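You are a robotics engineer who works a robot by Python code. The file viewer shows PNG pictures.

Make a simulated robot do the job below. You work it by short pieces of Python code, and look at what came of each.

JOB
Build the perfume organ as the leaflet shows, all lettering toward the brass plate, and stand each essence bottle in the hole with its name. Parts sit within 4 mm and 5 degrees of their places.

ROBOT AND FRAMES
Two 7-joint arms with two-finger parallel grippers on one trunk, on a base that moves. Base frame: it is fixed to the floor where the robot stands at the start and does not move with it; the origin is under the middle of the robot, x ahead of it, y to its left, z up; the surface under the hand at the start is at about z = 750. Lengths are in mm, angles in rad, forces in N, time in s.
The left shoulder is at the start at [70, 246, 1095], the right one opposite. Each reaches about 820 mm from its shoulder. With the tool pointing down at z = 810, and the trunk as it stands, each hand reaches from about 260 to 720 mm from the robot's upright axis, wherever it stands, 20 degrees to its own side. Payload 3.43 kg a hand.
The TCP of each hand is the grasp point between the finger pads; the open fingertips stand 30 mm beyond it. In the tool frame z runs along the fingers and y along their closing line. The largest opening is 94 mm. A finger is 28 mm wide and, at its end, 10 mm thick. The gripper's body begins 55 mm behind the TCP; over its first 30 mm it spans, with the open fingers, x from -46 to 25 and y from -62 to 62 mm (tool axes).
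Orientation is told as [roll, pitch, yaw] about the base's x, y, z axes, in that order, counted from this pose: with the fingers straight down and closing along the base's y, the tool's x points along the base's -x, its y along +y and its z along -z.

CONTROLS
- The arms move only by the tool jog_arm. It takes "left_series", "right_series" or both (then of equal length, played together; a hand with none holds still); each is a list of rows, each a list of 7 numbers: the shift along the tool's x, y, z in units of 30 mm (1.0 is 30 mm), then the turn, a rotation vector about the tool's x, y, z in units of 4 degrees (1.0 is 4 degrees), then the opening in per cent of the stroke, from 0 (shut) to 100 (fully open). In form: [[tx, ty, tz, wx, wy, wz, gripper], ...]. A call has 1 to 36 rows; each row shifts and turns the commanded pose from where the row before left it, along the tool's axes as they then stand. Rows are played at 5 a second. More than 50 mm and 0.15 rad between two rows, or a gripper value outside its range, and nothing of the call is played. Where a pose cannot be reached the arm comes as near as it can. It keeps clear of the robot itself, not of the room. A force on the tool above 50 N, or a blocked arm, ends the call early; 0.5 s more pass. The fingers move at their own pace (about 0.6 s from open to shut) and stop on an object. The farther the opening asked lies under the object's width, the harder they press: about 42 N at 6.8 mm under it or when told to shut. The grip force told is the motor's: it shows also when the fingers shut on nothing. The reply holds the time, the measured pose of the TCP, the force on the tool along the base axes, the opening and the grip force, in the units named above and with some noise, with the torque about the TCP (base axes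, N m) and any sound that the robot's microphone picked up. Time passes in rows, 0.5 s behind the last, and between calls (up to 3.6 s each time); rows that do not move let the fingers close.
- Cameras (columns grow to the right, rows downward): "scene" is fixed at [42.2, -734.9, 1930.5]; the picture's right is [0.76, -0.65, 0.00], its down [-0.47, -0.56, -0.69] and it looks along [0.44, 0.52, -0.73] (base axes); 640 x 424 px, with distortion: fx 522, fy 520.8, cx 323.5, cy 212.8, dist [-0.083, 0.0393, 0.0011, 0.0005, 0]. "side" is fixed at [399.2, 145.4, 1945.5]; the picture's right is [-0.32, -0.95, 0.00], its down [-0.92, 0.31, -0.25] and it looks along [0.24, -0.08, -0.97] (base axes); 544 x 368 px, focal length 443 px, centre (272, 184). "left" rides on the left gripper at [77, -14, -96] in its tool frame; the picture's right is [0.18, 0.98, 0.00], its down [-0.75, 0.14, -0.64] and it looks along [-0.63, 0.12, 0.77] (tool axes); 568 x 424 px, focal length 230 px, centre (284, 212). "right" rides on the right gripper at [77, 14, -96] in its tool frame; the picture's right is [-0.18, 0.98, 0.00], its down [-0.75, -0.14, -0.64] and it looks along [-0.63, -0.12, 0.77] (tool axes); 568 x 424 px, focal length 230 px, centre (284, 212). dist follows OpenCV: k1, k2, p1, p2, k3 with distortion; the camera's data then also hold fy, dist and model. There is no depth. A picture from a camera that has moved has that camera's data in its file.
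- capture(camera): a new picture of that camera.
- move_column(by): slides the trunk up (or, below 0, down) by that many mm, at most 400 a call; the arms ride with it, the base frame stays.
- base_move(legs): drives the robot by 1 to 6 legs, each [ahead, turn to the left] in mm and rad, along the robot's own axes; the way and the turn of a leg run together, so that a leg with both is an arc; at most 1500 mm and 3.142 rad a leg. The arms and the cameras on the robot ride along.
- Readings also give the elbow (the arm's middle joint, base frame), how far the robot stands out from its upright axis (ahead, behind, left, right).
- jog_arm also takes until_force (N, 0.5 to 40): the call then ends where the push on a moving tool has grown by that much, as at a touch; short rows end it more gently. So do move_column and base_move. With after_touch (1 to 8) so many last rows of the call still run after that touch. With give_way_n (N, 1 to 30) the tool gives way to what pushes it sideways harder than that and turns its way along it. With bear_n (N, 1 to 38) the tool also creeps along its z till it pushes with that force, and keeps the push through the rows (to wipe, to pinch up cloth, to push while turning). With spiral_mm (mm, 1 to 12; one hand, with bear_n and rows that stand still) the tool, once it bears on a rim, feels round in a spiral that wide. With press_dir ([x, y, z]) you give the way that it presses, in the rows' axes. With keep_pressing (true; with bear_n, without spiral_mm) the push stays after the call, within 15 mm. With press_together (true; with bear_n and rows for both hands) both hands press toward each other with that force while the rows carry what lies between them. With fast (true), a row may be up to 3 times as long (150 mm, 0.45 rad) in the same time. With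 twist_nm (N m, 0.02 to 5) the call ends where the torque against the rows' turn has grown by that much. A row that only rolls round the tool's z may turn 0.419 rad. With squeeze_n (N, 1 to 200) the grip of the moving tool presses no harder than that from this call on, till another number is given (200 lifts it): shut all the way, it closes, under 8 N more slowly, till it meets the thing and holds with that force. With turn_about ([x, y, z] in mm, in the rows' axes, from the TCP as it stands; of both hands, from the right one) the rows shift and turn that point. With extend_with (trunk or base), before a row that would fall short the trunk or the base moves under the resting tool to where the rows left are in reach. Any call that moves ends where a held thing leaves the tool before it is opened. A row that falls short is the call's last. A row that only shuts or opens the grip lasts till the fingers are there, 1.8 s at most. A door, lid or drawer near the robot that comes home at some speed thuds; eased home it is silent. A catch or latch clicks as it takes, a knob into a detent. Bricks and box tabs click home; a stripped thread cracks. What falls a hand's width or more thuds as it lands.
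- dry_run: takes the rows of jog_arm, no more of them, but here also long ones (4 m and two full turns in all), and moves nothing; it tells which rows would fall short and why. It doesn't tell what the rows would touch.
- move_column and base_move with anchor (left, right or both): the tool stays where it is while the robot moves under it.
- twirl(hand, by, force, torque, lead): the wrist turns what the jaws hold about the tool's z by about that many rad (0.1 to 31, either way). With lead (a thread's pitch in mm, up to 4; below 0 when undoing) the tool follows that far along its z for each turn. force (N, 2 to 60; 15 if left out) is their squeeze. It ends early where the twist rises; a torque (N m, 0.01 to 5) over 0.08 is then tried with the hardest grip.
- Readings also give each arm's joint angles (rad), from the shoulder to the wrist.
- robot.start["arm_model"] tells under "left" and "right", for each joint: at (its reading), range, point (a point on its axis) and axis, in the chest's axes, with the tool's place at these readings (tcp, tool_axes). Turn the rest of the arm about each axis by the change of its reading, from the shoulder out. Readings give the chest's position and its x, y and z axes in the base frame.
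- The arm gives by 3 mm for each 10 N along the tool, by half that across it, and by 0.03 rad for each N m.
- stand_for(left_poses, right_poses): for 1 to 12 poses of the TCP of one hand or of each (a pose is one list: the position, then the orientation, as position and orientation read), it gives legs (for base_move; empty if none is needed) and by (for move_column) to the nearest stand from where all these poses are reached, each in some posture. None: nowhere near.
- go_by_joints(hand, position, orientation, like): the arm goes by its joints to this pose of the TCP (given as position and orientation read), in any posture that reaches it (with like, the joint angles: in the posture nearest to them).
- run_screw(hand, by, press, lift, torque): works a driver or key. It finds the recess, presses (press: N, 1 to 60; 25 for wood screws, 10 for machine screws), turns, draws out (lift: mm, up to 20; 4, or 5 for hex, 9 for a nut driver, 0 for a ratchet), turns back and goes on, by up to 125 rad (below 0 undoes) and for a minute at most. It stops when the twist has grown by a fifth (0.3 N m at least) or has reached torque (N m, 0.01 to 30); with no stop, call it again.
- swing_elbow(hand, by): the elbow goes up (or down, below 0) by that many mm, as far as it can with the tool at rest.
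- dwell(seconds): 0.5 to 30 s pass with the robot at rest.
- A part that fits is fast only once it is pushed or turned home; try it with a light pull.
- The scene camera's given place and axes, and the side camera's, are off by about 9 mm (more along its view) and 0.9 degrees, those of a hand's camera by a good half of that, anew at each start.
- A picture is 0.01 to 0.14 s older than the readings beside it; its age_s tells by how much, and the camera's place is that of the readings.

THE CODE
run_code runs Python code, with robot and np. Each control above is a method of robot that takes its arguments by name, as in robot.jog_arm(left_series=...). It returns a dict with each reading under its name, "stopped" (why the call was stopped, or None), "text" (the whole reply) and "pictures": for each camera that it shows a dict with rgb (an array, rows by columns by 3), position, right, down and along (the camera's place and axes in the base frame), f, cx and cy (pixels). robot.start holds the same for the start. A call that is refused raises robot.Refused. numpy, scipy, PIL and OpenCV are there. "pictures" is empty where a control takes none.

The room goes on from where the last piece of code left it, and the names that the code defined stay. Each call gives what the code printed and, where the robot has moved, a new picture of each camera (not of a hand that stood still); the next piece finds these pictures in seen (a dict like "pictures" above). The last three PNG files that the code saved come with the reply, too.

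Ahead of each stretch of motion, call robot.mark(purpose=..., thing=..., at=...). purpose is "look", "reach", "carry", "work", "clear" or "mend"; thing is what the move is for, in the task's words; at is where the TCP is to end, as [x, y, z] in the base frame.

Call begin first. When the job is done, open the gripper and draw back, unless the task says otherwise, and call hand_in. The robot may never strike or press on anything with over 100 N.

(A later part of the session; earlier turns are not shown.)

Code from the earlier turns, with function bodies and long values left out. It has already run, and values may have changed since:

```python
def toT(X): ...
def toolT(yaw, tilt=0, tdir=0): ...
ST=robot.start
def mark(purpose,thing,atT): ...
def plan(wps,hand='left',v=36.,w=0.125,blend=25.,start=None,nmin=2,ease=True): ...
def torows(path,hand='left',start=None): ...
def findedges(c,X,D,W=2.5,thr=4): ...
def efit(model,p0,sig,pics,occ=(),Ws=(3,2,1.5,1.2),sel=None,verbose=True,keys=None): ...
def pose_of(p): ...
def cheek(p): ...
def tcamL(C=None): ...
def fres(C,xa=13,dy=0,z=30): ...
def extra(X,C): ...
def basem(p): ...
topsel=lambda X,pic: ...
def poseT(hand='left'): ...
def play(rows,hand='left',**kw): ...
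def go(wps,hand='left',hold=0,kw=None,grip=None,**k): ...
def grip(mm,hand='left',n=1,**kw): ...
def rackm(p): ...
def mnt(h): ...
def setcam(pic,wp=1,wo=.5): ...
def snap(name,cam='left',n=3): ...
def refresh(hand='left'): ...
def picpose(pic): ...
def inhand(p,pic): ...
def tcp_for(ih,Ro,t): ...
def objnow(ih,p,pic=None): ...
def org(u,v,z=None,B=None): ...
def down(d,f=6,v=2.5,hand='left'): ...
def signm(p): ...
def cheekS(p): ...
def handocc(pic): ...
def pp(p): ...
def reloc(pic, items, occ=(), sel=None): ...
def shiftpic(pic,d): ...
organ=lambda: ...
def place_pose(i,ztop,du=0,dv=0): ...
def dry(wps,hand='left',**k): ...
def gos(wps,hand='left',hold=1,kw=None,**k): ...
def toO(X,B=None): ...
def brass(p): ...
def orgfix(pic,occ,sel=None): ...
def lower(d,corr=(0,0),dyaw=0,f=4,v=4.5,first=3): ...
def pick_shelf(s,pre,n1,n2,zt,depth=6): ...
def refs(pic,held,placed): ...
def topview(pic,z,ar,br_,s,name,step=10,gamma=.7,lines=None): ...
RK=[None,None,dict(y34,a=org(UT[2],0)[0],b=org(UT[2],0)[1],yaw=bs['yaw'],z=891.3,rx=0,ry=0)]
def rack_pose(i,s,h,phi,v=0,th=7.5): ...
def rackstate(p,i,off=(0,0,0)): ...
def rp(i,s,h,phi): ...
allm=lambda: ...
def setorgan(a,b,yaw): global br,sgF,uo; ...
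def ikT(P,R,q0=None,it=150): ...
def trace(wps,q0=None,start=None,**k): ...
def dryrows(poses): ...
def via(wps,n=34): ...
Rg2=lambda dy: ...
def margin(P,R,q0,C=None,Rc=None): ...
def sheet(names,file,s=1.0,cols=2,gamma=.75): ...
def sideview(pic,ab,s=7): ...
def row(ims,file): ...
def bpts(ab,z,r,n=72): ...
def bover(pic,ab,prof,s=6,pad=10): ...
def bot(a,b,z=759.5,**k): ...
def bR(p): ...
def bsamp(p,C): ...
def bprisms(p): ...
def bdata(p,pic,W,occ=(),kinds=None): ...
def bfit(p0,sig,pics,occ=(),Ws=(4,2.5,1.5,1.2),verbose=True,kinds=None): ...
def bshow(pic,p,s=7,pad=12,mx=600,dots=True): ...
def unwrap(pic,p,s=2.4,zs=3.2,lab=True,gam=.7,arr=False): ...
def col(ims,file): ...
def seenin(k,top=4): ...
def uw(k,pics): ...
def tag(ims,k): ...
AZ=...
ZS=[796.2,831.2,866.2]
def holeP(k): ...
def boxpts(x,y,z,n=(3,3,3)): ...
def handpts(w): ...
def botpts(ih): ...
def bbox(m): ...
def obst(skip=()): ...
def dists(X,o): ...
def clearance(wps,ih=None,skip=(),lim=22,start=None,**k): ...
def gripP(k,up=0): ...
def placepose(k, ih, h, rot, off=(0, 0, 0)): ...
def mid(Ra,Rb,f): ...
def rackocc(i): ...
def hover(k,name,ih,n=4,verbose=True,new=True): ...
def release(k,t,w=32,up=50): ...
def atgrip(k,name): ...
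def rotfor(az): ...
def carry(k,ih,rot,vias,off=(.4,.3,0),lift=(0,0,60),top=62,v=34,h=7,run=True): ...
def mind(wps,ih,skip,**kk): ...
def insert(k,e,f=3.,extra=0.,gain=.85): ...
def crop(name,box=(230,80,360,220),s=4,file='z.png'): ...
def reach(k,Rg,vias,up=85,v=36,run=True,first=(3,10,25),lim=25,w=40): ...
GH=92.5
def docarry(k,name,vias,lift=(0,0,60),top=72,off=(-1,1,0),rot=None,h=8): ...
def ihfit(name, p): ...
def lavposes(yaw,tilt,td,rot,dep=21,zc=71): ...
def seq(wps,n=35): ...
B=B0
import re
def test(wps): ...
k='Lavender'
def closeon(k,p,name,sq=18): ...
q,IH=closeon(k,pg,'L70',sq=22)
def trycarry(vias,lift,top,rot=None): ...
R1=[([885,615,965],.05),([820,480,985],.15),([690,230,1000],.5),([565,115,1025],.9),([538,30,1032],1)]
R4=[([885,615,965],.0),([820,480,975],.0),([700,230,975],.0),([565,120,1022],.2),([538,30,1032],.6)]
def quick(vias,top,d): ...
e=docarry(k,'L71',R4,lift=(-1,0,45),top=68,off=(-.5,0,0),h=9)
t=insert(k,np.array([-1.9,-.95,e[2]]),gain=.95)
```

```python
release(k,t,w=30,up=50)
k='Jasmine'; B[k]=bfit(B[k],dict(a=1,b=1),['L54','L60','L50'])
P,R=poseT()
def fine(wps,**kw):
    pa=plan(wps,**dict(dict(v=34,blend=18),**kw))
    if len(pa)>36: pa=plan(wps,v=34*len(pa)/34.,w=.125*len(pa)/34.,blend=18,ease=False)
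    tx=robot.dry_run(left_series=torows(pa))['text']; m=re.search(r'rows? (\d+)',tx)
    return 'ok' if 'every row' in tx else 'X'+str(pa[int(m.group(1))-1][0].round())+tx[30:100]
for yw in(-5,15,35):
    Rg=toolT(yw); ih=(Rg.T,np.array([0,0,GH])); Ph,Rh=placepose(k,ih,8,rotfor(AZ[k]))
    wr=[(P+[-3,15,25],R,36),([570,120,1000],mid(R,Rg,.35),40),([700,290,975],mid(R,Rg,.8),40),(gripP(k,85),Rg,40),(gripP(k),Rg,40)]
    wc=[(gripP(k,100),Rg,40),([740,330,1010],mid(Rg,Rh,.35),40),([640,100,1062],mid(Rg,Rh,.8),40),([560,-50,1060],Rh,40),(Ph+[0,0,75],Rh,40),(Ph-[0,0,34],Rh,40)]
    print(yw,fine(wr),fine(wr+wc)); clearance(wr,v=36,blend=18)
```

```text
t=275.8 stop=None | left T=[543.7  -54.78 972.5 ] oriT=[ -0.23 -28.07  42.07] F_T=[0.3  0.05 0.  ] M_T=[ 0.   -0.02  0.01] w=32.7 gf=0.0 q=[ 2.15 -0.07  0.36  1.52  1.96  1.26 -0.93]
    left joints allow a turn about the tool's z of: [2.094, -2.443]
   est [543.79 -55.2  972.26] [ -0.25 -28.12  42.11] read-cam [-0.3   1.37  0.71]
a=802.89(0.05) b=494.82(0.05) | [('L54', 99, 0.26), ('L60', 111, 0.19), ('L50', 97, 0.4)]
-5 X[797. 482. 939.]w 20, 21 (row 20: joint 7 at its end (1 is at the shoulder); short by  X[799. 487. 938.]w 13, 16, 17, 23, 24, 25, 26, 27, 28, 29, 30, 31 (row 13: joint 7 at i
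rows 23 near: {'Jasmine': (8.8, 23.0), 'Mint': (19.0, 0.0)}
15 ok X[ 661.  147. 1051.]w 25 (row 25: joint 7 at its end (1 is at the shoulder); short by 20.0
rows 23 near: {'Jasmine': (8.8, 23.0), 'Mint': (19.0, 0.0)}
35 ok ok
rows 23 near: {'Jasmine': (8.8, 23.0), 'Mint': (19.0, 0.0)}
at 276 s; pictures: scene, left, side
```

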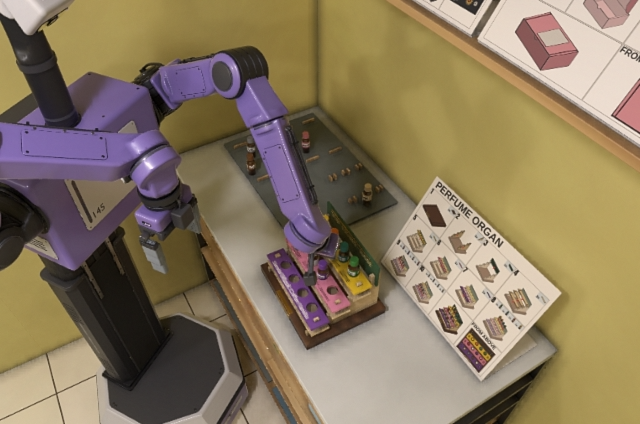

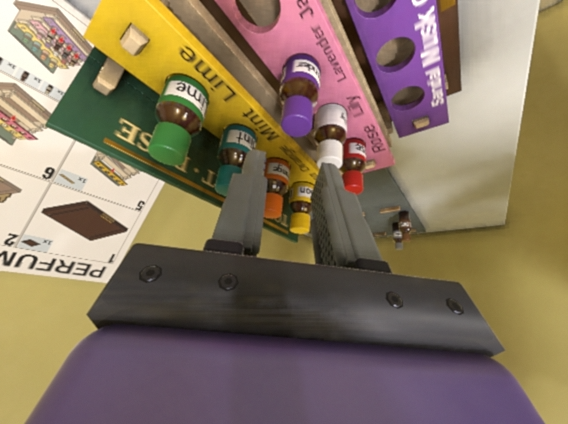

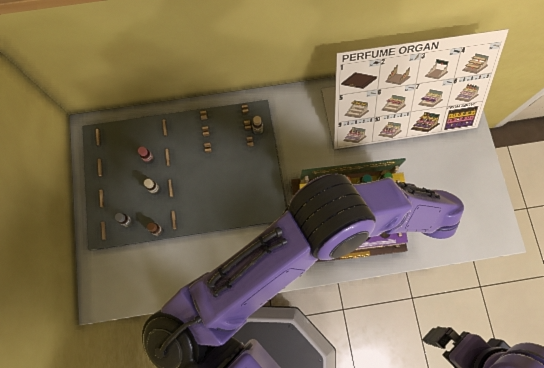

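```python
def legs(kk,yw,Pst,Rst,rot=None):
    Rg=toolT(yw); ih=(Rg.T,np.array([0,0,GH])); Ph,Rh=placepose(kk,ih,8,rotfor(AZ[kk]) if rot is None else rot); g=gripP(kk)
    vr={'Jasmine':[([570,120,1000],.35),([700,290,975],.8)],'Sandal':[([640,60,1010],.4),([760,150,980],.8)],'Musk':[([600,180,975],.35),([650,400,950],.8)],'Coffee':[([600,150,975],.35),([640,350,950],.8)],'Vanilla':[([600,150,985],.35),([680,350,950],.8)]}[kk]
    vc={'Jasmine':[([740,330,1010],.35),([640,100,1062],.8),([560,-50,1060],1)],'Sandal':[([720,185,965],.3),([580,165,975],.8)],'Musk':[([650,400,965],.3),([600,190,985],.7),([500,80,1000],1)],'Coffee':[([640,370,965],.3),([590,180,985],.7),([500,50,1000],1)],'Vanilla':[([680,350,965],.3),([590,170,990],.7),([500,30,1000],1)]}[kk]
    wr=[(p,mid(Rst,Rg,f),40) for p,f in vr]+[(g+[0,0,80],Rg,40),(g,Rg,40)]
    wc=[(g+[0,0,80],Rg,40)]+[(p,mid(Rg,Rh,f),40) for p,f in vc]+[(Ph+[0,0,66],Rh,40),(Ph-[0,0,34],Rh,40)]
    return wr,wc,Ph,Rh
for kk,yws in(('Jasmine',(45,60,80,100)),('Sandal',(-30,0,20,40)),('Musk',(20,50,70,90)),('Coffee',(-20,10,40)),('Vanilla',(40,60,80,100))):
    for yw in yws:
        wr,wc,Ph,Rh=legs(kk,yw,P,R); print(kk,yw,round(yw+rotfor(AZ[kk])),fine([(P+[-3,15,25],R,36)]+wr+wc))
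```

```text
Jasmine 45 -38 ok
Jasmine 60 -23 ok
Jasmine 80 -3 ok
Jasmine 100 17 ok
Sandal -30 -30 X[841. 179. 927.]w 14 (row 14: joint 7 at its end (1 is at the shoulder); short by 18.0
Sandal 0 0 ok
Sandal 20 20 ok
Sandal 40 40 ok
Musk 20 -28 ok
Musk 50 2 ok
Musk 70 22 ok
Musk 90 42 ok
Coffee -20 40 ok
Coffee 10 70 ok
Coffee 40 100 ok
Vanilla 40 -41 ok
Vanilla 60 -21 ok
Vanilla 80 -1 ok
Vanilla 100 19 ok
at 276 s; pictures: scene, side
```

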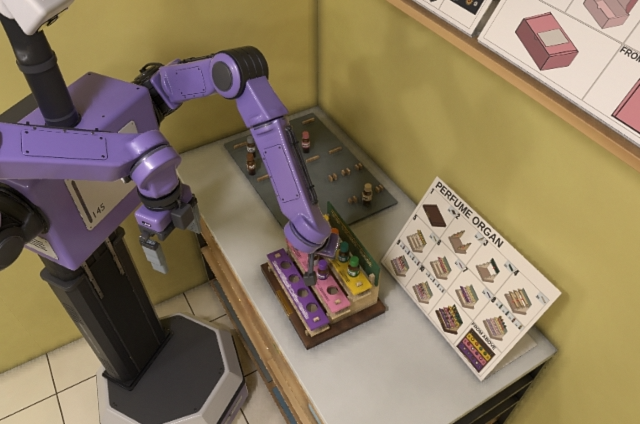

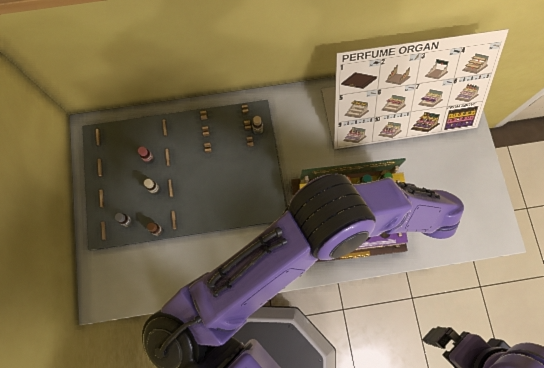

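```python
reach(k,toolT(75),[([570,120,1005],.3),([700,290,980],.75)],first=(-5,12,28))
pg=atgrip(k,'L73')
```

```text
{'Jasmine': (8.8, 23.0), 'Mint': (18.9, 0.0)}
dry 23 every row is in reach
t=281.0 stop=None | left T=[804.59 495.65 850.7 ] oriT=[ 0.23  0.34 74.96] F_T=[ 0.51 -0.62  0.6 ] M_T=[ 0.02 -0.01  0.02] w=39.6 gf=0.1 q=[ 2.81  1.25 -0.96  1.34  2.51  0.69 -2.04]
    left joints allow a turn about the tool's z of: [1.047, -5.236]
   est [804.58 495.46 850.7 ] [ 0.27  0.36 75.02] read-cam [0.18 0.66 0.02]
elbow [ 596.81  479.11 1307.2 ]
a=802.46(0.07) b=495.00(0.08) | [('L73', 110, 0.2)]
cap top in tool [ 0.91  1.88 12.31] tool tilt [-0.35 -0.28]
at 281 s; pictures: scene, left, side, o.png
```

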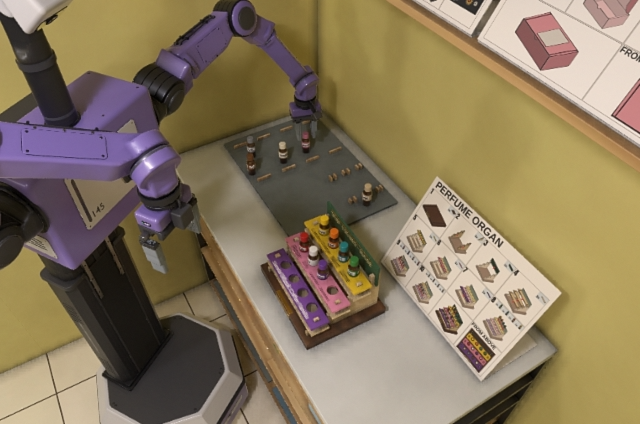

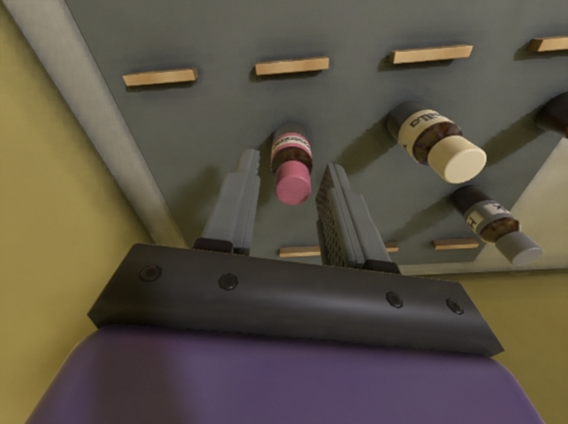

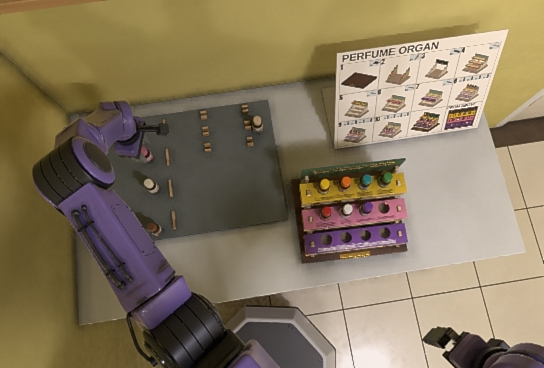

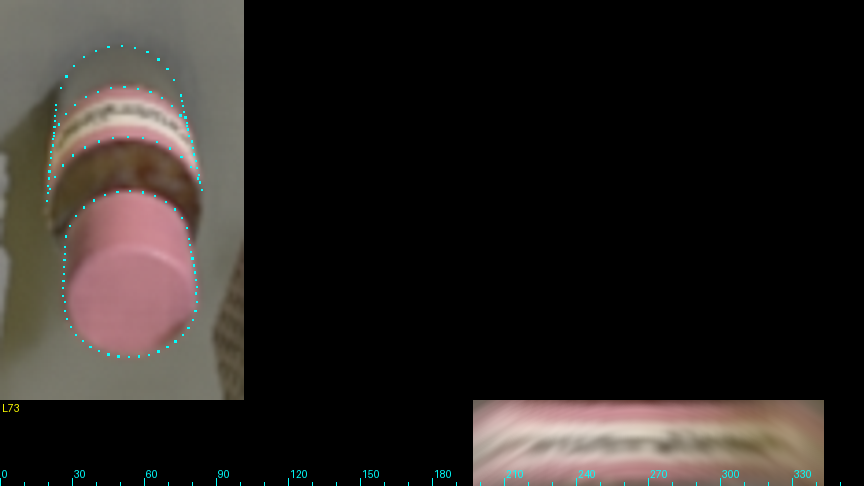

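```python
q,IH=closeon(k,pg,'L73'); AZ[k]=81.5
for kk,pp in(('Musk',['L73','L42']),('Vanilla',['L73','L60','L57','L63']),('Coffee',['L60','D7','S15']),('Sandal',['L50','L4','L12','L20'])): B[kk]=bfit(B[kk],dict(a=1,b=1),pp)
col(tag(uw('Musk',['L73']),'Musk')+tag(uw('Vanilla',['L73']),'Vanilla'),'a.png')
vias=[([750,380,1005],.25),([635,110,1064],.75),([562,-45,1062],1)]
w_=carry(k,IH,rotfor(AZ[k]),vias,lift=(0,0,70),top=78,off=(0,0,0),run=False)
e=docarry(k,'L74',vias,lift=(0,0,70),top=78,off=(0,0,0))
```

```text
t=282.7 stop=None | left T=[802.22 495.86 851.8 ] oriT=[ 0.29  0.34 74.96] F_T=[0.28 0.15 0.6 ] M_T=[ 0.03  0.07 -0.02] w=19.9 gf=15.4 q=[ 2.81  1.25 -0.96  1.35  2.51  0.68 -2.03]
    left joints allow a turn about the tool's z of: [1.047, -5.236]
   est [802.28 494.93 851.54] [ 0.32  0.34 74.98] read-cam [-0.11  3.08  0.85]
in hand: bottom [-0.48  0.28 92.04] axis [ 0.36 -0.14] cap top [ 0.01  0.08 13.14]
a=632.32(0.12) b=567.07(0.11) | [('L73', 108, 0.14), ('L42', 42, 0.72)]
a=711.62(0.04) b=486.52(0.05) | [('L73', 118, 0.28), ('L60', 98, 0.33), ('L57', 117, 0.26), ('L63', 100, 0.28)]
a=597.23(0.16) b=488.51(0.10) | [('L60', 75, 0.19), ('D7', 20, 0.06), ('S15', 84, 0.07)]
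a=842.50(0.09) b=180.44(0.08) | [('L50', 85, 0.34), ('L4', 112, 0.52), ('L12', 75, 0.22), ('L20', 114, 0.21)]
hover [549.2  -98.61 955.84] [-0.14  0.36 -8.62]
rows 27 near: {'rack1': (7.0, 27.0), 'rack2': (12.2, 28.8), 'ten1-1': (18.2, 28.8), 'Lavender': (21.1, 26.0)}
dry 27 every row is in reach
hover [549.2  -98.61 956.84] [-0.14  0.36 -8.62]
rows 27 near: {'rack1': (8.0, 27.0), 'rack2': (12.2, 28.8), 'ten1-1': (18.2, 28.8), 'Lavender': (21.1, 26.0)}
dry 27 every row is in reach
t=288.4 stop=None | left T=[547.12 -98.52 953.1 ] oriT=[ 0.23  0.11 -8.81] F_T=[-0.58  0.41 -1.5 ] M_T=[-0.01 -0.    0.01] w=19.9 gf=16.0 q=[ 2.11  0.11  0.36  1.46  2.37  0.89 -2.05]
    left joints allow a turn about the tool's z of: [1.047, -5.236]
   est [547.13 -98.02 953.26] [ 0.21  0.1  -8.8 ] read-cam [-0.05 -1.67 -0.55]
a=547.51(0.15) b=-97.62(0.16) rx=0.08(0.25) ry=-0.14(0.17) | [('L74', 70, 0.18)]
a=545.15(0.16) b=-22.60(0.09) yaw=-1.90(0.11) | [('L74', 93, 0.15)]
bottle-pred [-0.03 -0.17  0.  ] tilt 0.08 -0.14 | hole-known [-0.37  0.79  0.  ] [-0.57  0.37  0.  ] | BOTTOM-HOLE [-1.23  0.13  4.42] local [-1.05  0.34]
[-1.14  0.24  4.42]
at 288 s; pictures: scene, left, side, a.png, o.png
```

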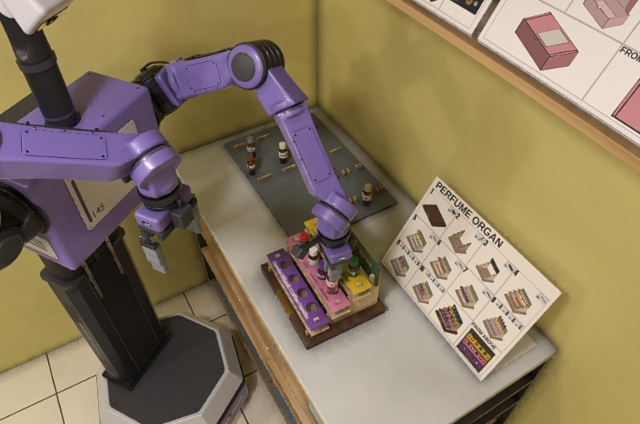

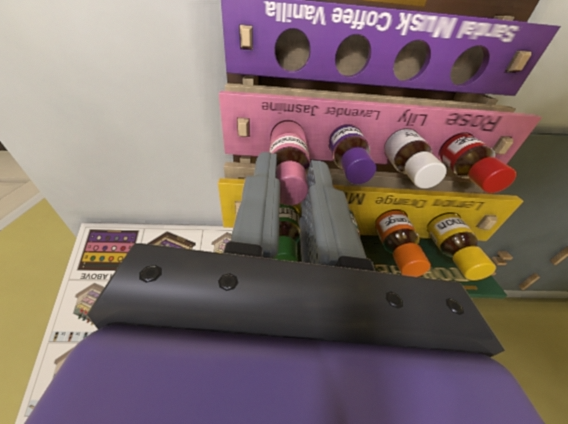

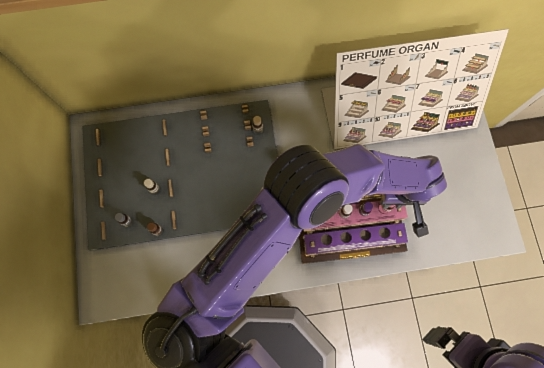

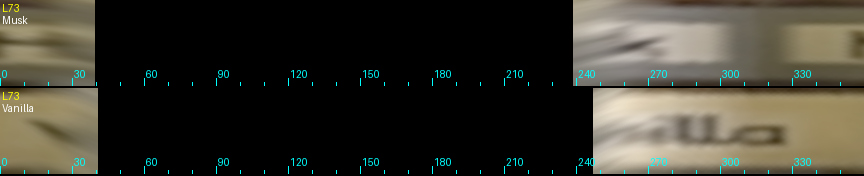

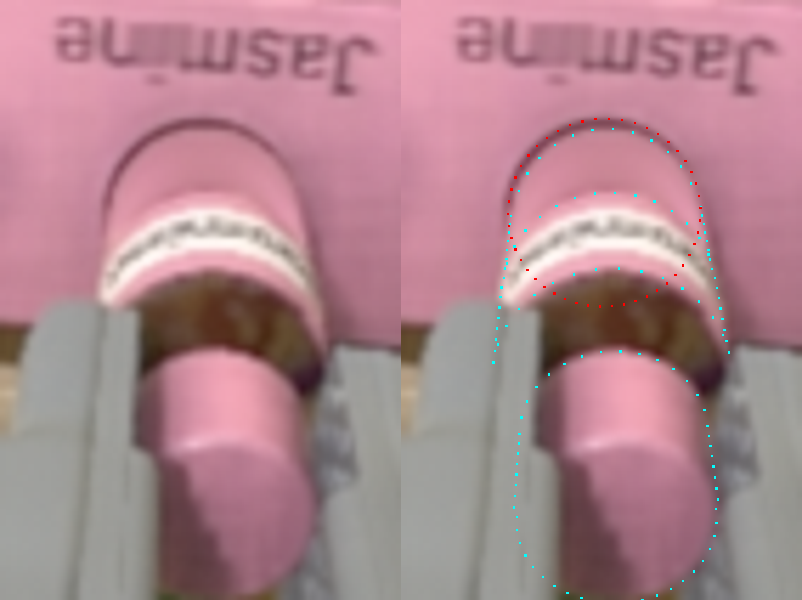

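```python
qq=efit(rackm,RK[0],dict(a=2,b=1.5,z=2,yaw=.7,rx=1,ry=3),['L74'],sel=topsel,Ws=(2.5,1.8,1.2),occ=[rackm(RK[1])]); rackstate(qq,0)
qq=efit(rackm,RK[0],dict(a=2,b=1.5,z=2,yaw=.7,rx=1,ry=3),['L64','L65','L71','L74'],sel=topsel,Ws=(2.5,1.8,1.2),occ=[rackm(RK[1])]); rackstate(qq,0)
t=insert(k,e,gain=.9)
crop('L75',box=(230,60,360,220))
```

```text
a=487.90(0.04) b=-20.75(0.08) z=820.98(0.17) yaw=-2.18(0.03) rx=-0.22(0.10) ry=-0.23(0.45) | [('L74', 338, 0.18)]
s,v,h [ 1.12  0.32 -0.12] dyaw -0.03 rx -0.22 phi 0.23
a=487.62(0.03) b=-21.48(0.05) z=822.16(0.08) yaw=-2.10(0.02) rx=-0.08(0.06) ry=-1.69(0.33) | [('L64', 304, 0.33), ('L65', 278, 0.34), ('L71', 219, 0.29), ('L74', 322, 0.29)]
s,v,h [ 1.05 -0.4   1.06] dyaw 0.05 rx -0.08 phi 1.69
t=290.5 stop=None | left T=[548.67 -98.67 922.3 ] oriT=[ 0.11  0.11 -8.69] F_T=[-0.76  0.28 -0.6 ] M_T=[ 0.01 -0.02 -0.07] w=19.9 gf=16.2 q=[ 2.03  0.1   0.35  1.42  2.36  0.84 -2.03]
    left joints allow a turn about the tool's z of: [1.047, -5.236]
   est [548.44 -98.45 922.81] [ 0.21  0.12 -8.68] read-cam [ 0.74 -0.88 -1.71]
foot above shelf -0.43 moved [  1.31  -0.44 -30.45] asked [ 1.02 -0.21]
at 290 s; pictures: scene, left, side, z.png
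```

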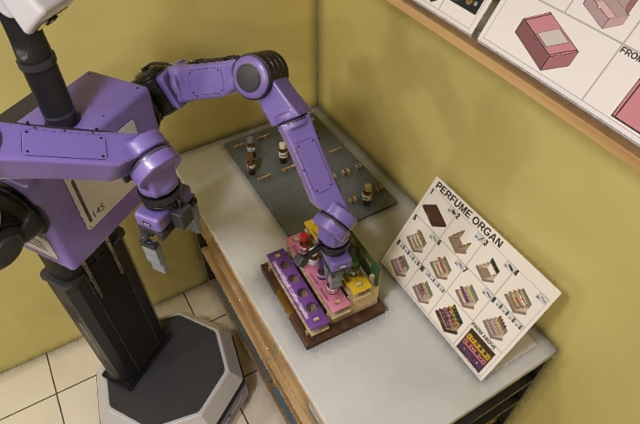

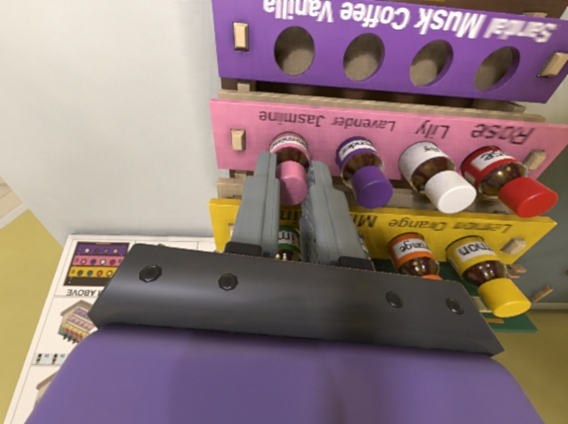

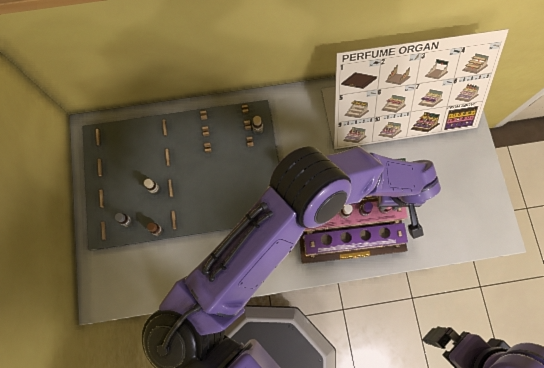

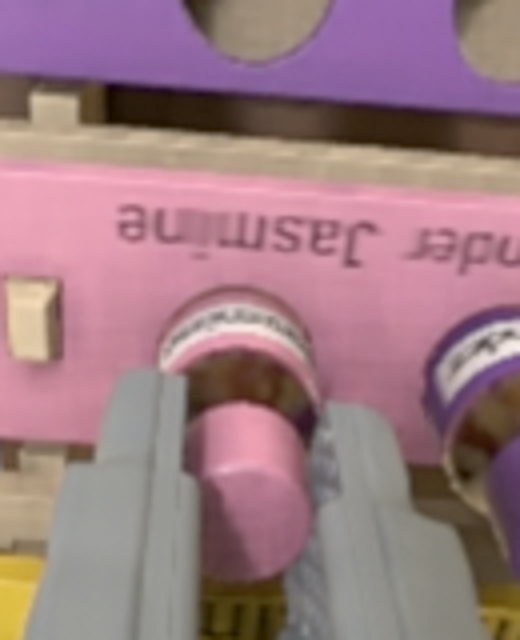

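```python
release(k,t,w=31,up=50)
k='Sandal'; AZ['Musk']=45
reach(k,toolT(10),[([630,10,1015],.3),([760,140,985],.8)],first=(3,8,32),up=75)
pg=atgrip(k,'L76')
```

```text
t=292.2 stop=None | left T=[548.86 -98.02 975.1 ] oriT=[ 0.11  0.23 -8.69] F_T=[0.1  0.63 0.  ] M_T=[ 0.01  0.02 -0.01] w=33.9 gf=0.1 q=[ 2.16  0.11  0.35  1.48  2.39  0.92 -2.08]
    left joints allow a turn about the tool's z of: [1.047, -5.236]
   est [548.62 -98.28 974.89] [ 0.18  0.2  -8.72] read-cam [0.74 0.79 0.65]
{'Sandal': (8.8, 17.0)}
dry 17 every row is in reach
t=296.2 stop=None | left T=[842.71 179.45 850.9 ] oriT=[-0.11  0.17  9.81] F_T=[-0.01 -0.51  0.3 ] M_T=[0.   0.03 0.  ] w=39.9 gf=0.1 q=[ 1.83  0.84  0.18  1.08  2.36  0.88 -2.6 ]
    left joints allow a turn about the tool's z of: [0.524, -5.76]
   est [842.62 179.56 850.75] [-0.11  0.13  9.85] read-cam [ 0.27 -0.41  0.44]
elbow [ 632.74  306.9  1269.  ]
a=842.58(0.07) b=180.67(0.06) | [('L76', 116, 0.17)]
cap top in tool [-0.18  1.12 12.35] tool tilt [-0.11 -0.13]
at 296 s; pictures: scene, left, side, o.png
```

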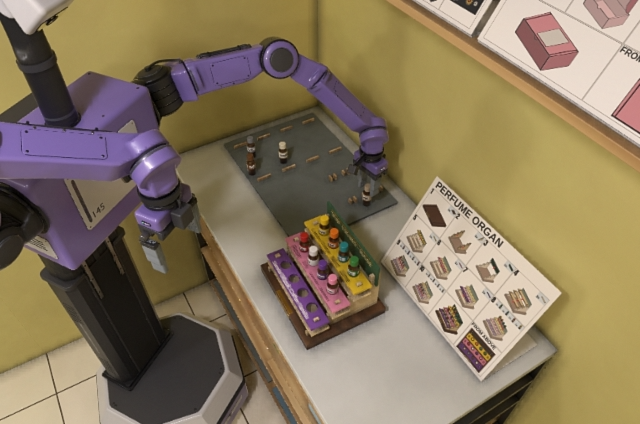

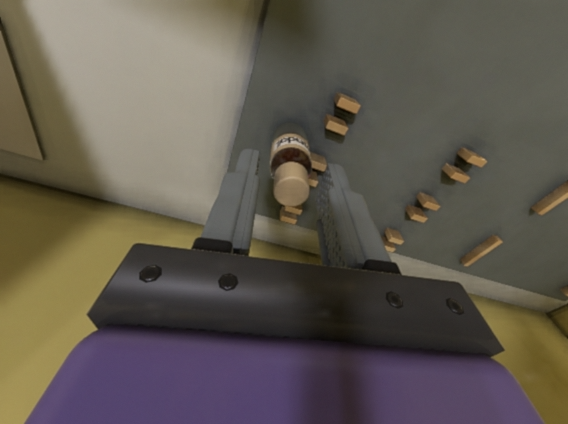

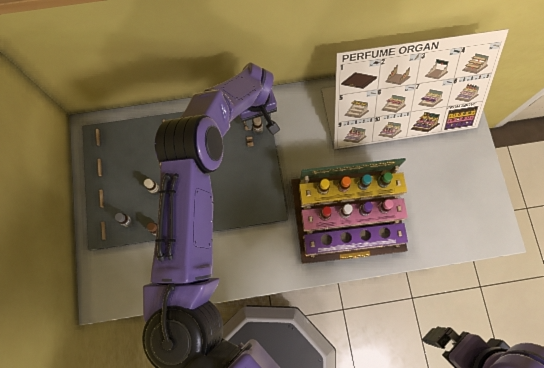

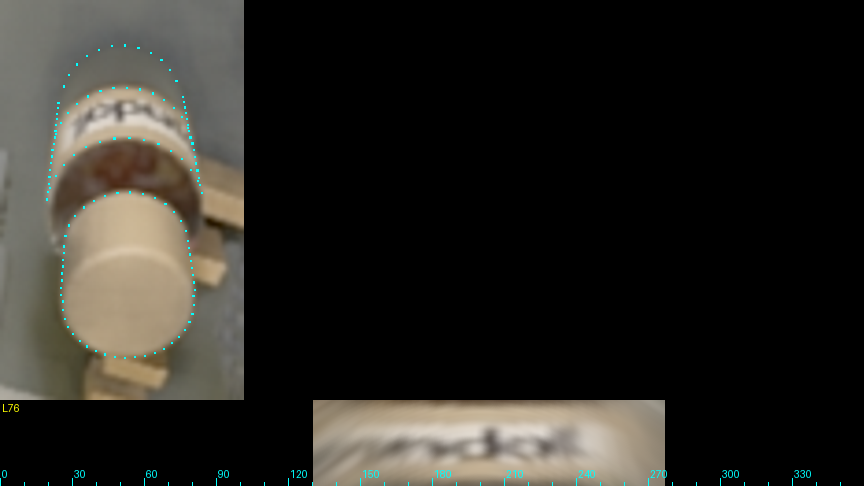

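```python
q,IH=closeon(k,pg,'L76'); AZ[k]=178
vias=[([740,185,940],.3),([570,165,968],.7),([505,105,970],1)]
w_=carry(k,IH,rotfor(AZ[k]),vias,lift=(0,0,50),top=42,off=(0,0,0),run=False,h=9)
e=docarry(k,'L77',vias,lift=(0,0,50),top=42,off=(0,0,0),h=9)
```

```text
t=298.2 stop=None | left T=[842.7  181.28 850.7 ] oriT=[-0.17  0.17  9.81] F_T=[0.3  0.05 0.9 ] M_T=[0.01 0.05 0.  ] w=19.5 gf=15.5 q=[ 1.83  0.85  0.18  1.09  2.35  0.87 -2.6 ]
    left joints allow a turn about the tool's z of: [0.524, -5.76]
   est [842.46 181.48 850.72] [-0.13  0.15  9.88] read-cam [ 0.84 -0.85 -0.11]
in hand: bottom [ 0.09  0.44 91.22] axis [ 0.24 -0.26] cap top [ 0.41  0.09 12.32]
hover [496.96  53.58 921.72] [-0.26  0.24  9.78]
rows 18 near: {'rack0': (9.0, 18.0), 'rack1': (11.9, 16.8), 'ten01': (18.0, 18.8)}
dry 18 every row is in reach
hover [496.96  53.58 921.72] [-0.26  0.24  9.78]
rows 18 near: {'rack0': (9.0, 18.0), 'rack1': (11.9, 16.8), 'ten01': (18.0, 18.8)}
dry 18 every row is in reach
t=302.3 stop=None | left T=[497.78  53.03 920.8 ] oriT=[-0.11  0.17  9.93] F_T=[ 0.72 -0.08 -0.3 ] M_T=[-0.01 -0.    0.02] w=19.5 gf=16.0 q=[ 2.33  0.13  0.18  2.11  2.29  0.36 -1.32]
    left joints allow a turn about the tool's z of: [1.92, -4.712]
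   est [497.06  52.89 921.08] [-0.12  0.11  9.89] read-cam [ 2.27  0.5  -1.  ]
a=496.42(0.15) b=52.85(0.17) rx=-0.07(0.25) ry=0.19(0.18) | [('L77', 69, 0.19)]
a=488.61(0.14) b=-21.54(0.10) yaw=-1.36(0.12) | [('L77', 131, 0.28)]
bottle-pred [-0.35 -0.24  0.  ] tilt -0.07 0.19 | hole-known [-0.03 -0.24  0.  ] [ 0.39 -0.09  0.  ] | BOTTOM-HOLE [-0.05 -0.44  8.36] local [-0.37 -0.61]
[-0.21 -0.52  8.36]
at 302 s; pictures: scene, left, side, o.png
```

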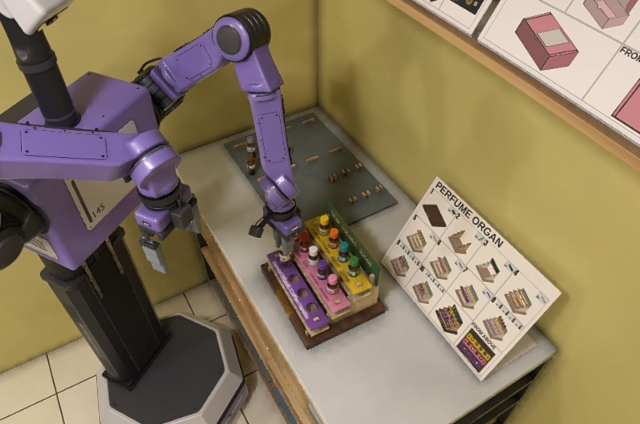

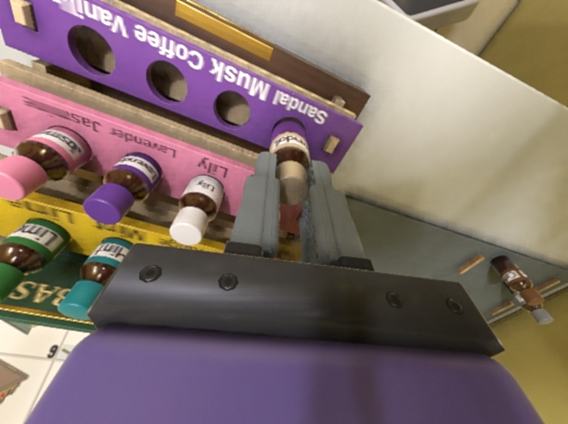

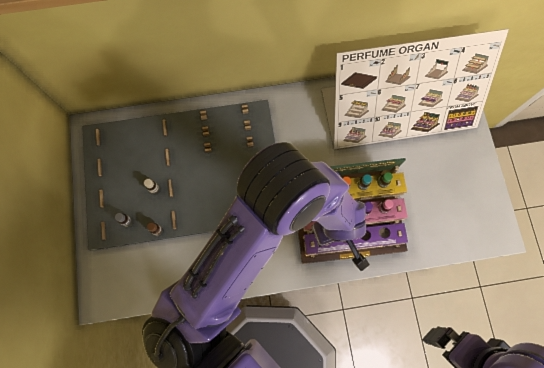

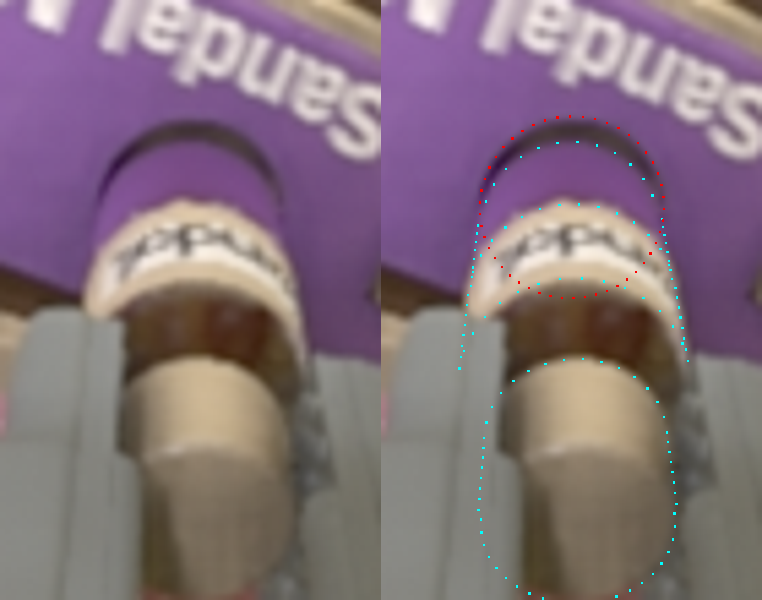

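```python
t=insert(k,e,gain=.9)
crop('L78',box=(230,60,360,220))
if abs(t[2]-ZS[0])<2.5:
    release(k,t,w=31,up=50)
    k='Musk'
    w_=reach(k,toolT(55),[([570,200,965],.3),([640,420,950],.8)],first=(0,25,15),up=75,run=False)
    trace(w_)
```

```text
t=304.8 stop=stopped in row 8 (left hand): the force on the tool changed by as much as was asked; the commanded pose now lies on the row's line, as far along as the tool got | left T=[497.75  52.62 887.5 ] oriT=[-0.11  0.17  9.81] F_T=[ 0.58 -0.41  0.7 ] M_T=[-0.05  0.01  0.01] w=19.5 gf=16.2 q=[ 2.22  0.07  0.15  2.06  2.33  0.27 -1.29]
    left joints allow a turn about the tool's z of: [1.92, -4.712] / stopped in row 8 (left hand): the force on the tool changed by as much as was asked; the commanded pose now lies on the row's line, as far along as the tool got
   est [497.3   52.23 887.52] [-0.09  0.15  9.87] read-cam [ 1.5   1.18 -0.11]
foot above shelf 0.1 moved [  0.24  -0.66 -33.55] asked [0.19 0.47]
t=306.4 stop=None | left T=[496.73  52.65 936.8 ] oriT=[-0.11  0.29  9.81] F_T=[ 0.25 -0.87  0.3 ] M_T=[-0.01 -0.03 -0.02] w=33.7 gf=0.1 q=[ 2.38  0.15  0.19  2.13  2.29  0.41 -1.35]
    left joints allow a turn about the tool's z of: [1.92, -4.712]
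   est [497.39  52.9  936.34] [-0.11  0.15  9.89] read-cam [-2.39 -1.    1.33]
{'Musk': (8.8, 20.0), 'Rose': (22.7, 2.8)}
dry 20 left hand would fall short: row 14, 15, 16, 17 (row 14: joint 1, 5 at its end (1 is at the shoulder); short by 24.0 mm and 0.035 rad; another posture of the arm reaches the last pose; with extend_with the robot looks for a place from which the rows are in reach)
  worst 0.134 q [ 2.96  1.05 -1.42  1.92  2.85  0.18 -2.51] elbow [ 578.  480. 1361.] wrist [ 643.  538. 1036.]
at 306 s; pictures: scene, left, side, z.png
```

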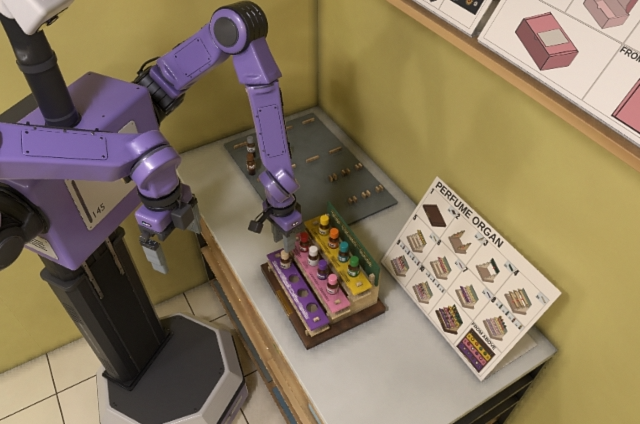

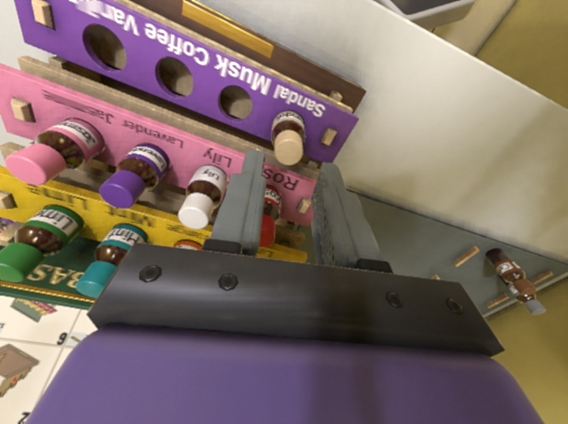

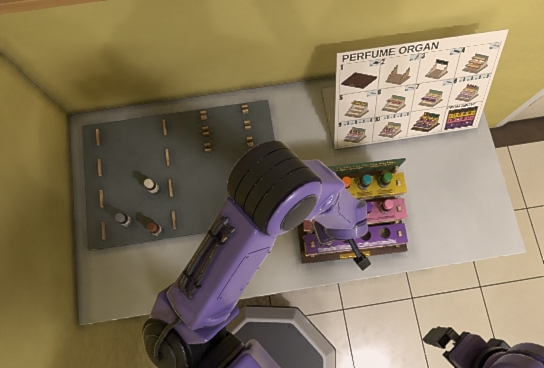

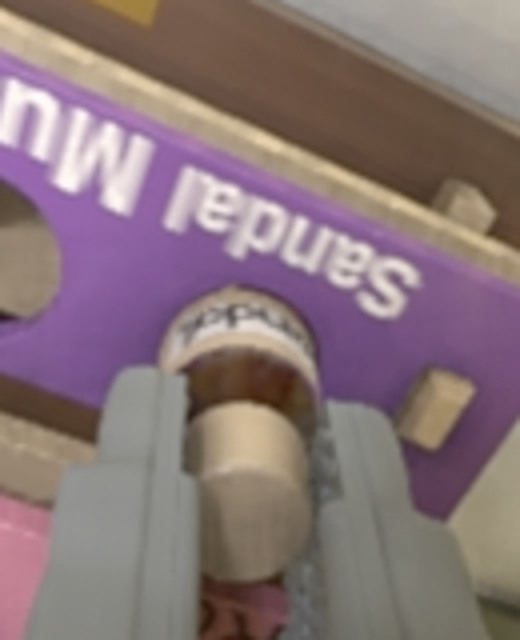

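```python
P,R=poseT()
def rr(k,yw,vias,up,first=(0,25,15),P=P,R=R):
    Rg=toolT(yw); return [(P+first,R,38)]+[(p,mid(R,Rg,f),40) for p,f in vias]+[(gripP(k,up)+[-3,-6,0],Rg,40),(gripP(k,40),Rg,40),(gripP(k),Rg,40)]
for yw in(20,40,55,75,100):
    out=[]
    for vias,up in(([([600,180,965],.3),([680,400,940],.8)],65),([([560,200,940],.3),([600,400,925],.8)],60),([([620,180,975],.3),([720,430,950],.8)],70),([([560,200,965],.3),([570,420,950],.8)],75)):
        out.append(fine(rr('Musk',yw,vias,up),v=36)[:62])
    print(yw,*out,sep='\n    ')
```

```text
20
    ok
    X[615. 483. 918.]w 14, 15, 16 (row 14: joint 1, 5, 7 at its en
    X[687. 478. 940.]w 16, 17, 18, 19 (row 16: joint 1, 7 at its e
    X[565. 307. 958.]w 9, 10, 11, 16, 17 (row 9: joint 4 at its en
40
    ok
    X[615. 483. 918.]w 14, 15, 16 (row 14: joint 1, 5 at its end (
    X[667. 506. 934.]w 17, 18, 19 (row 17: joint 1, 5 at its end (
    X[565. 307. 958.]w 9, 10, 16 (row 9: joint 4 at its end (1 is 
55
    ok
    X[615. 483. 918.]w 14, 15, 16 (row 14: joint 1, 5 at its end (
    X[667. 506. 934.]w 17, 18, 19 (row 17: joint 1, 5 at its end (
    X[565. 307. 958.]w 9, 10, 15, 16 (row 9: joint 4 at its end (1
75
    ok
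    X[615. 483. 918.]w 14, 15, 16 (row 14: joint 1, 5 at its end (
    X[667. 506. 934.]w 17, 18, 19 (row 17: joint 1, 5 at its end (
    X[565. 307. 958.]w 9, 15, 16 (row 9: joint 4 at its end (1 is 
100
    ok
    ok
    X[667. 506. 934.]w 17, 18, 19 (row 17: joint 1, 5 at its end (
    X[565. 307. 958.]w 9, 15, 16 (row 9: joint 4 at its end (1 is
at 306 s; pictures: scene, side
```

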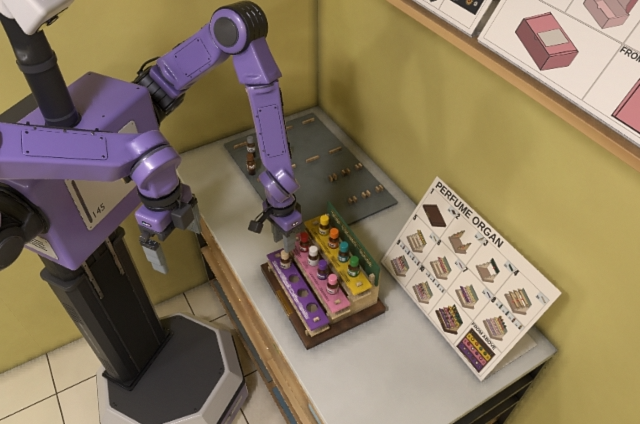

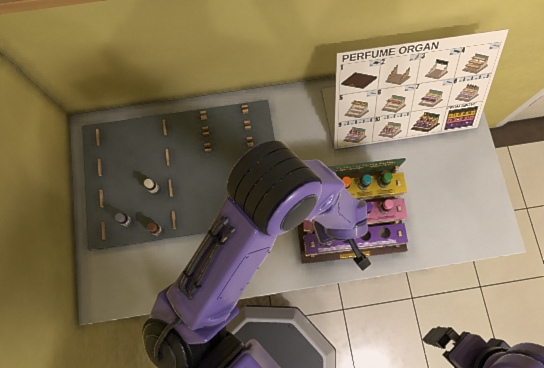

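```python
def gripL(k,Rg,dep=21.5): return np.array([B[k]['a'],B[k]['b'],759.5+71])-Rg[:,2]*dep
def cyc(k,yw,lean,rot,vr,vc,d=np.zeros(3),first=(0,25,15)):
    P,R=poseT(); Rg=toolT(yw,lean,yw); g=gripL(k,Rg); ih=(Rg.T,Rg.T@(np.array([B[k]['a'],B[k]['b'],759.5])-g)); Ph,Rh=placepose(k,ih,9,rot)
    wr=[(P+first,R,38)]+[(np.array(p)+d,mid(R,Rg,f),40) for p,f in vr]+[(g-Rg[:,2]*72+d,Rg,40),(g-Rg[:,2]*38,Rg,40),(g,Rg,40)]
    wc=[(g+[0,0,100]+d,Rg,40)]+[(np.array(p)+d,mid(Rg,Rh,f),40) for p,f in vc]+[(Ph+[0,0,66],Rh,40),(Ph-[0,0,34],Rh,40)]
    return wr,wc,ih,g,Rg
vr=[([590,180,965],.35),([650,400,945],.85)]; vc=[([650,400,970],.3),([585,190,985],.7),([505,85,1000],1)]
for yw,lean in((100,0),(100,10),(110,14),(85,14)):
    out=[]
    for d in((0,0,0),(0,0,20),(20,0,0),(-20,0,0)):
        wr,wc,ih,g,Rg=cyc('Musk',yw,lean,rotfor(AZ['Musk']),vr,vc,np.array(d,float)); out.append(fine(wr,v=36)[:55]+' | '+fine(wr+wc)[:55])
    print(yw,lean,*out,sep='\n    ')
```

```text
100
    0
    ok | ok
    ok | ok
    ok | ok
    ok | ok
100
    10
    ok | ok
    ok | ok
    ok | ok
    ok | ok
110
    14
    ok | ok
    ok | ok
    ok | ok
    ok | ok
85
    14
    ok | ok
    ok | ok
    ok | ok
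    ok | ok
at 306 s; pictures: scene, side
```

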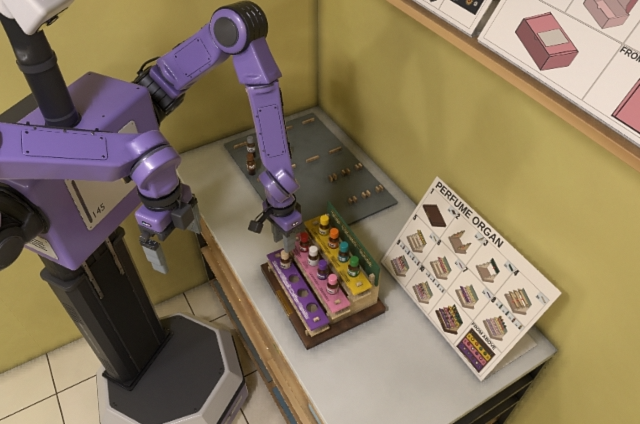

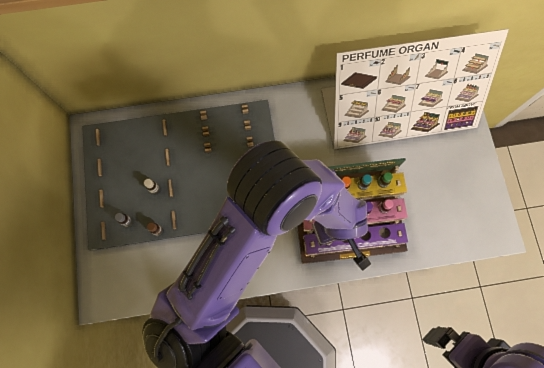

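```python
wr,wc,ih,g,Rg=cyc('Musk',95,12,rotfor(AZ['Musk']),vr,vc)
nr=mind(wr,None,[],v=36,blend=18,lim=30); print(nr); assert all(x[0]>5 for x in nr.values())
mark('reach','Musk bottle',g); gos(wr,v=36,blend=18,hold=1); print('elbow',toT(np.array(ST['left_elbow'])))
pg=atgrip(k,'L79')
P,R=picpose('L79'); print('cap middle in tool',R.T@(np.array([pg['a'],pg['b'],759.5+71])-P))
```

```text
{'Musk': (8.4, 20.0), 'Rose': (19.1, 2.8)}
dry 20 every row is in reach
t=311.0 stop=None | left T=[633.74 563.33 851.3 ] oriT=[  0.   -12.09  94.9 ] F_T=[-0.52 -1.1  -0.1 ] M_T=[-0.02  0.02  0.02] w=39.6 gf=0.1 q=[ 2.73  1.01 -1.27  1.96  2.39  0.08 -1.21]
    left joints allow a turn about the tool's z of: [2.269, -4.538]
   est [633.67 562.76 850.99] [ -0.1  -12.09  94.91] read-cam [0.09 1.89 1.04]
elbow [ 593.96  448.89 1359.5 ]
a=633.06(0.07) b=566.83(0.08) | [('L79', 113, 0.18)]
cap top in tool [-1.38  0.29 13.17] tool tilt [-0.93 11.97]
cap middle in tool [ 0.28  0.3  20.9 ]
at 311 s; pictures: scene, left, side, o.png
```

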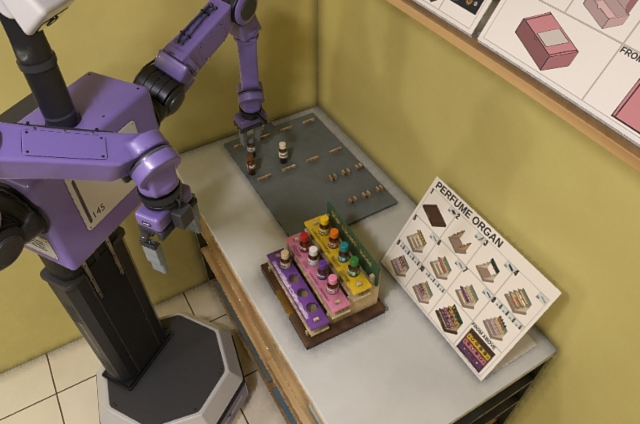

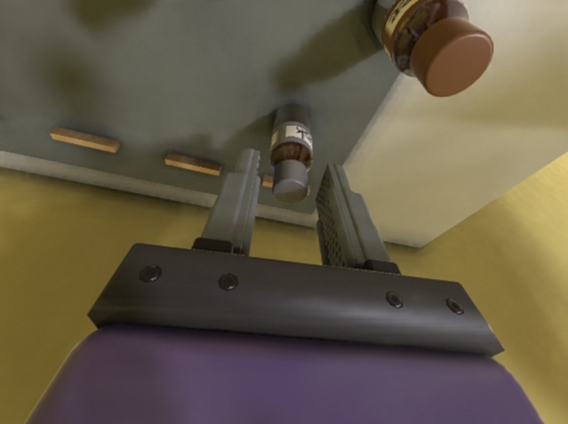

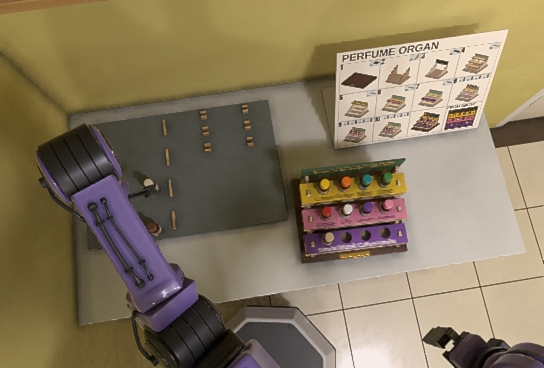

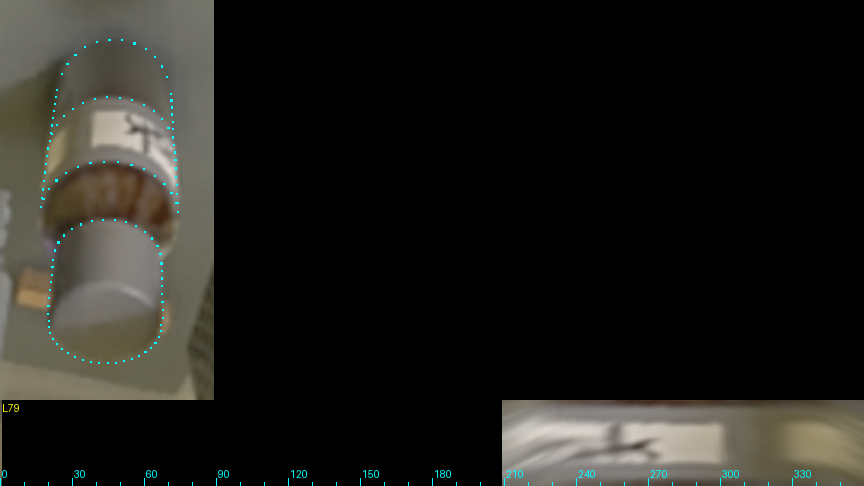

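```python
q,IH=closeon(k,pg,'L79'); AZ[k]=44.5
B['Coffee']=bfit(B['Coffee'],dict(a=1,b=1),['L60','L79'])
vias=[([650,400,975],.3),([585,190,988],.7),([500,85,1000],1)]
w_=carry(k,IH,rotfor(AZ[k]),vias,lift=(0,0,105),top=66,off=(0,0,0),run=False,h=9)
e=docarry(k,'L80',vias,lift=(0,0,105),top=66,off=(0,0,0),h=9)
```

```text
t=312.5 stop=None | left T=[632.96 563.2  850.6 ] oriT=[ -0.11 -12.09  94.9 ] F_T=[-0.58  0.41 -0.1 ] M_T=[-0.03 -0.01  0.  ] w=19.7 gf=16.1 q=[ 2.74  1.   -1.27  1.97  2.38  0.08 -1.21]
    left joints allow a turn about the tool's z of: [2.269, -4.538]
   est [632.92 562.67 850.6 ] [ -0.08 -12.1   94.87] read-cam [ 0.12  1.75 -0.02]
in hand: bottom [15.83  0.53 89.77] axis [-11.88  -0.29] cap top [-0.53  0.13 12.59]
a=596.02(0.08) b=488.01(0.04) | [('L60', 55, 0.23), ('L79', 87, 0.41)]
hover [492.65   1.19 921.61] [ -0.3  -11.96  48.31]
rows 25 near: {'rack0': (9.0, 25.0), 'rack1': (12.6, 26.8), 'Sandal': (17.9, 22.8), 'Lily': (18.9, 26.8)}
dry 25 every row is in reach
hover [492.65   1.19 921.61] [ -0.3  -11.96  48.31]
rows 25 near: {'rack0': (9.0, 25.0), 'rack1': (12.6, 26.8), 'Sandal': (17.9, 22.8), 'Lily': (18.9, 26.8)}
dry 25 every row is in reach
t=318.1 stop=None | left T=[494.25   0.69 923.4 ] oriT=[ -0.4  -12.03  48.43] F_T=[ 0.79 -0.47 -0.5 ] M_T=[ 0.02 -0.01  0.01] w=19.7 gf=16.2 q=[ 2.25 -0.1   0.26  1.87  2.35  0.67 -0.7 ]
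    left joints allow a turn about the tool's z of: [2.443, -4.014]
   est [493.84   0.57 923.66] [ -0.39 -12.    48.49] read-cam [ 1.5   0.35 -0.82]
a=496.24(0.17) b=2.90(0.15) rx=0.00(0.18) ry=-0.28(0.22) | [('L80', 80, 0.18)]
a=488.17(0.06) b=-21.44(0.11) yaw=-1.95(0.08) | [('L80', 124, 0.28)]
bottle-pred [ 0.22 -0.    0.  ] tilt 0.0 -0.28 | hole-known [ 0.42 -0.23  0.  ] [ 0.61 -0.27  0.  ] | BOTTOM-HOLE [ 1.14 -0.44 11.05] local [ 0.75 -0.19]
[ 0.94 -0.32 11.05]
at 318 s; pictures: scene, left, side, o.png
```

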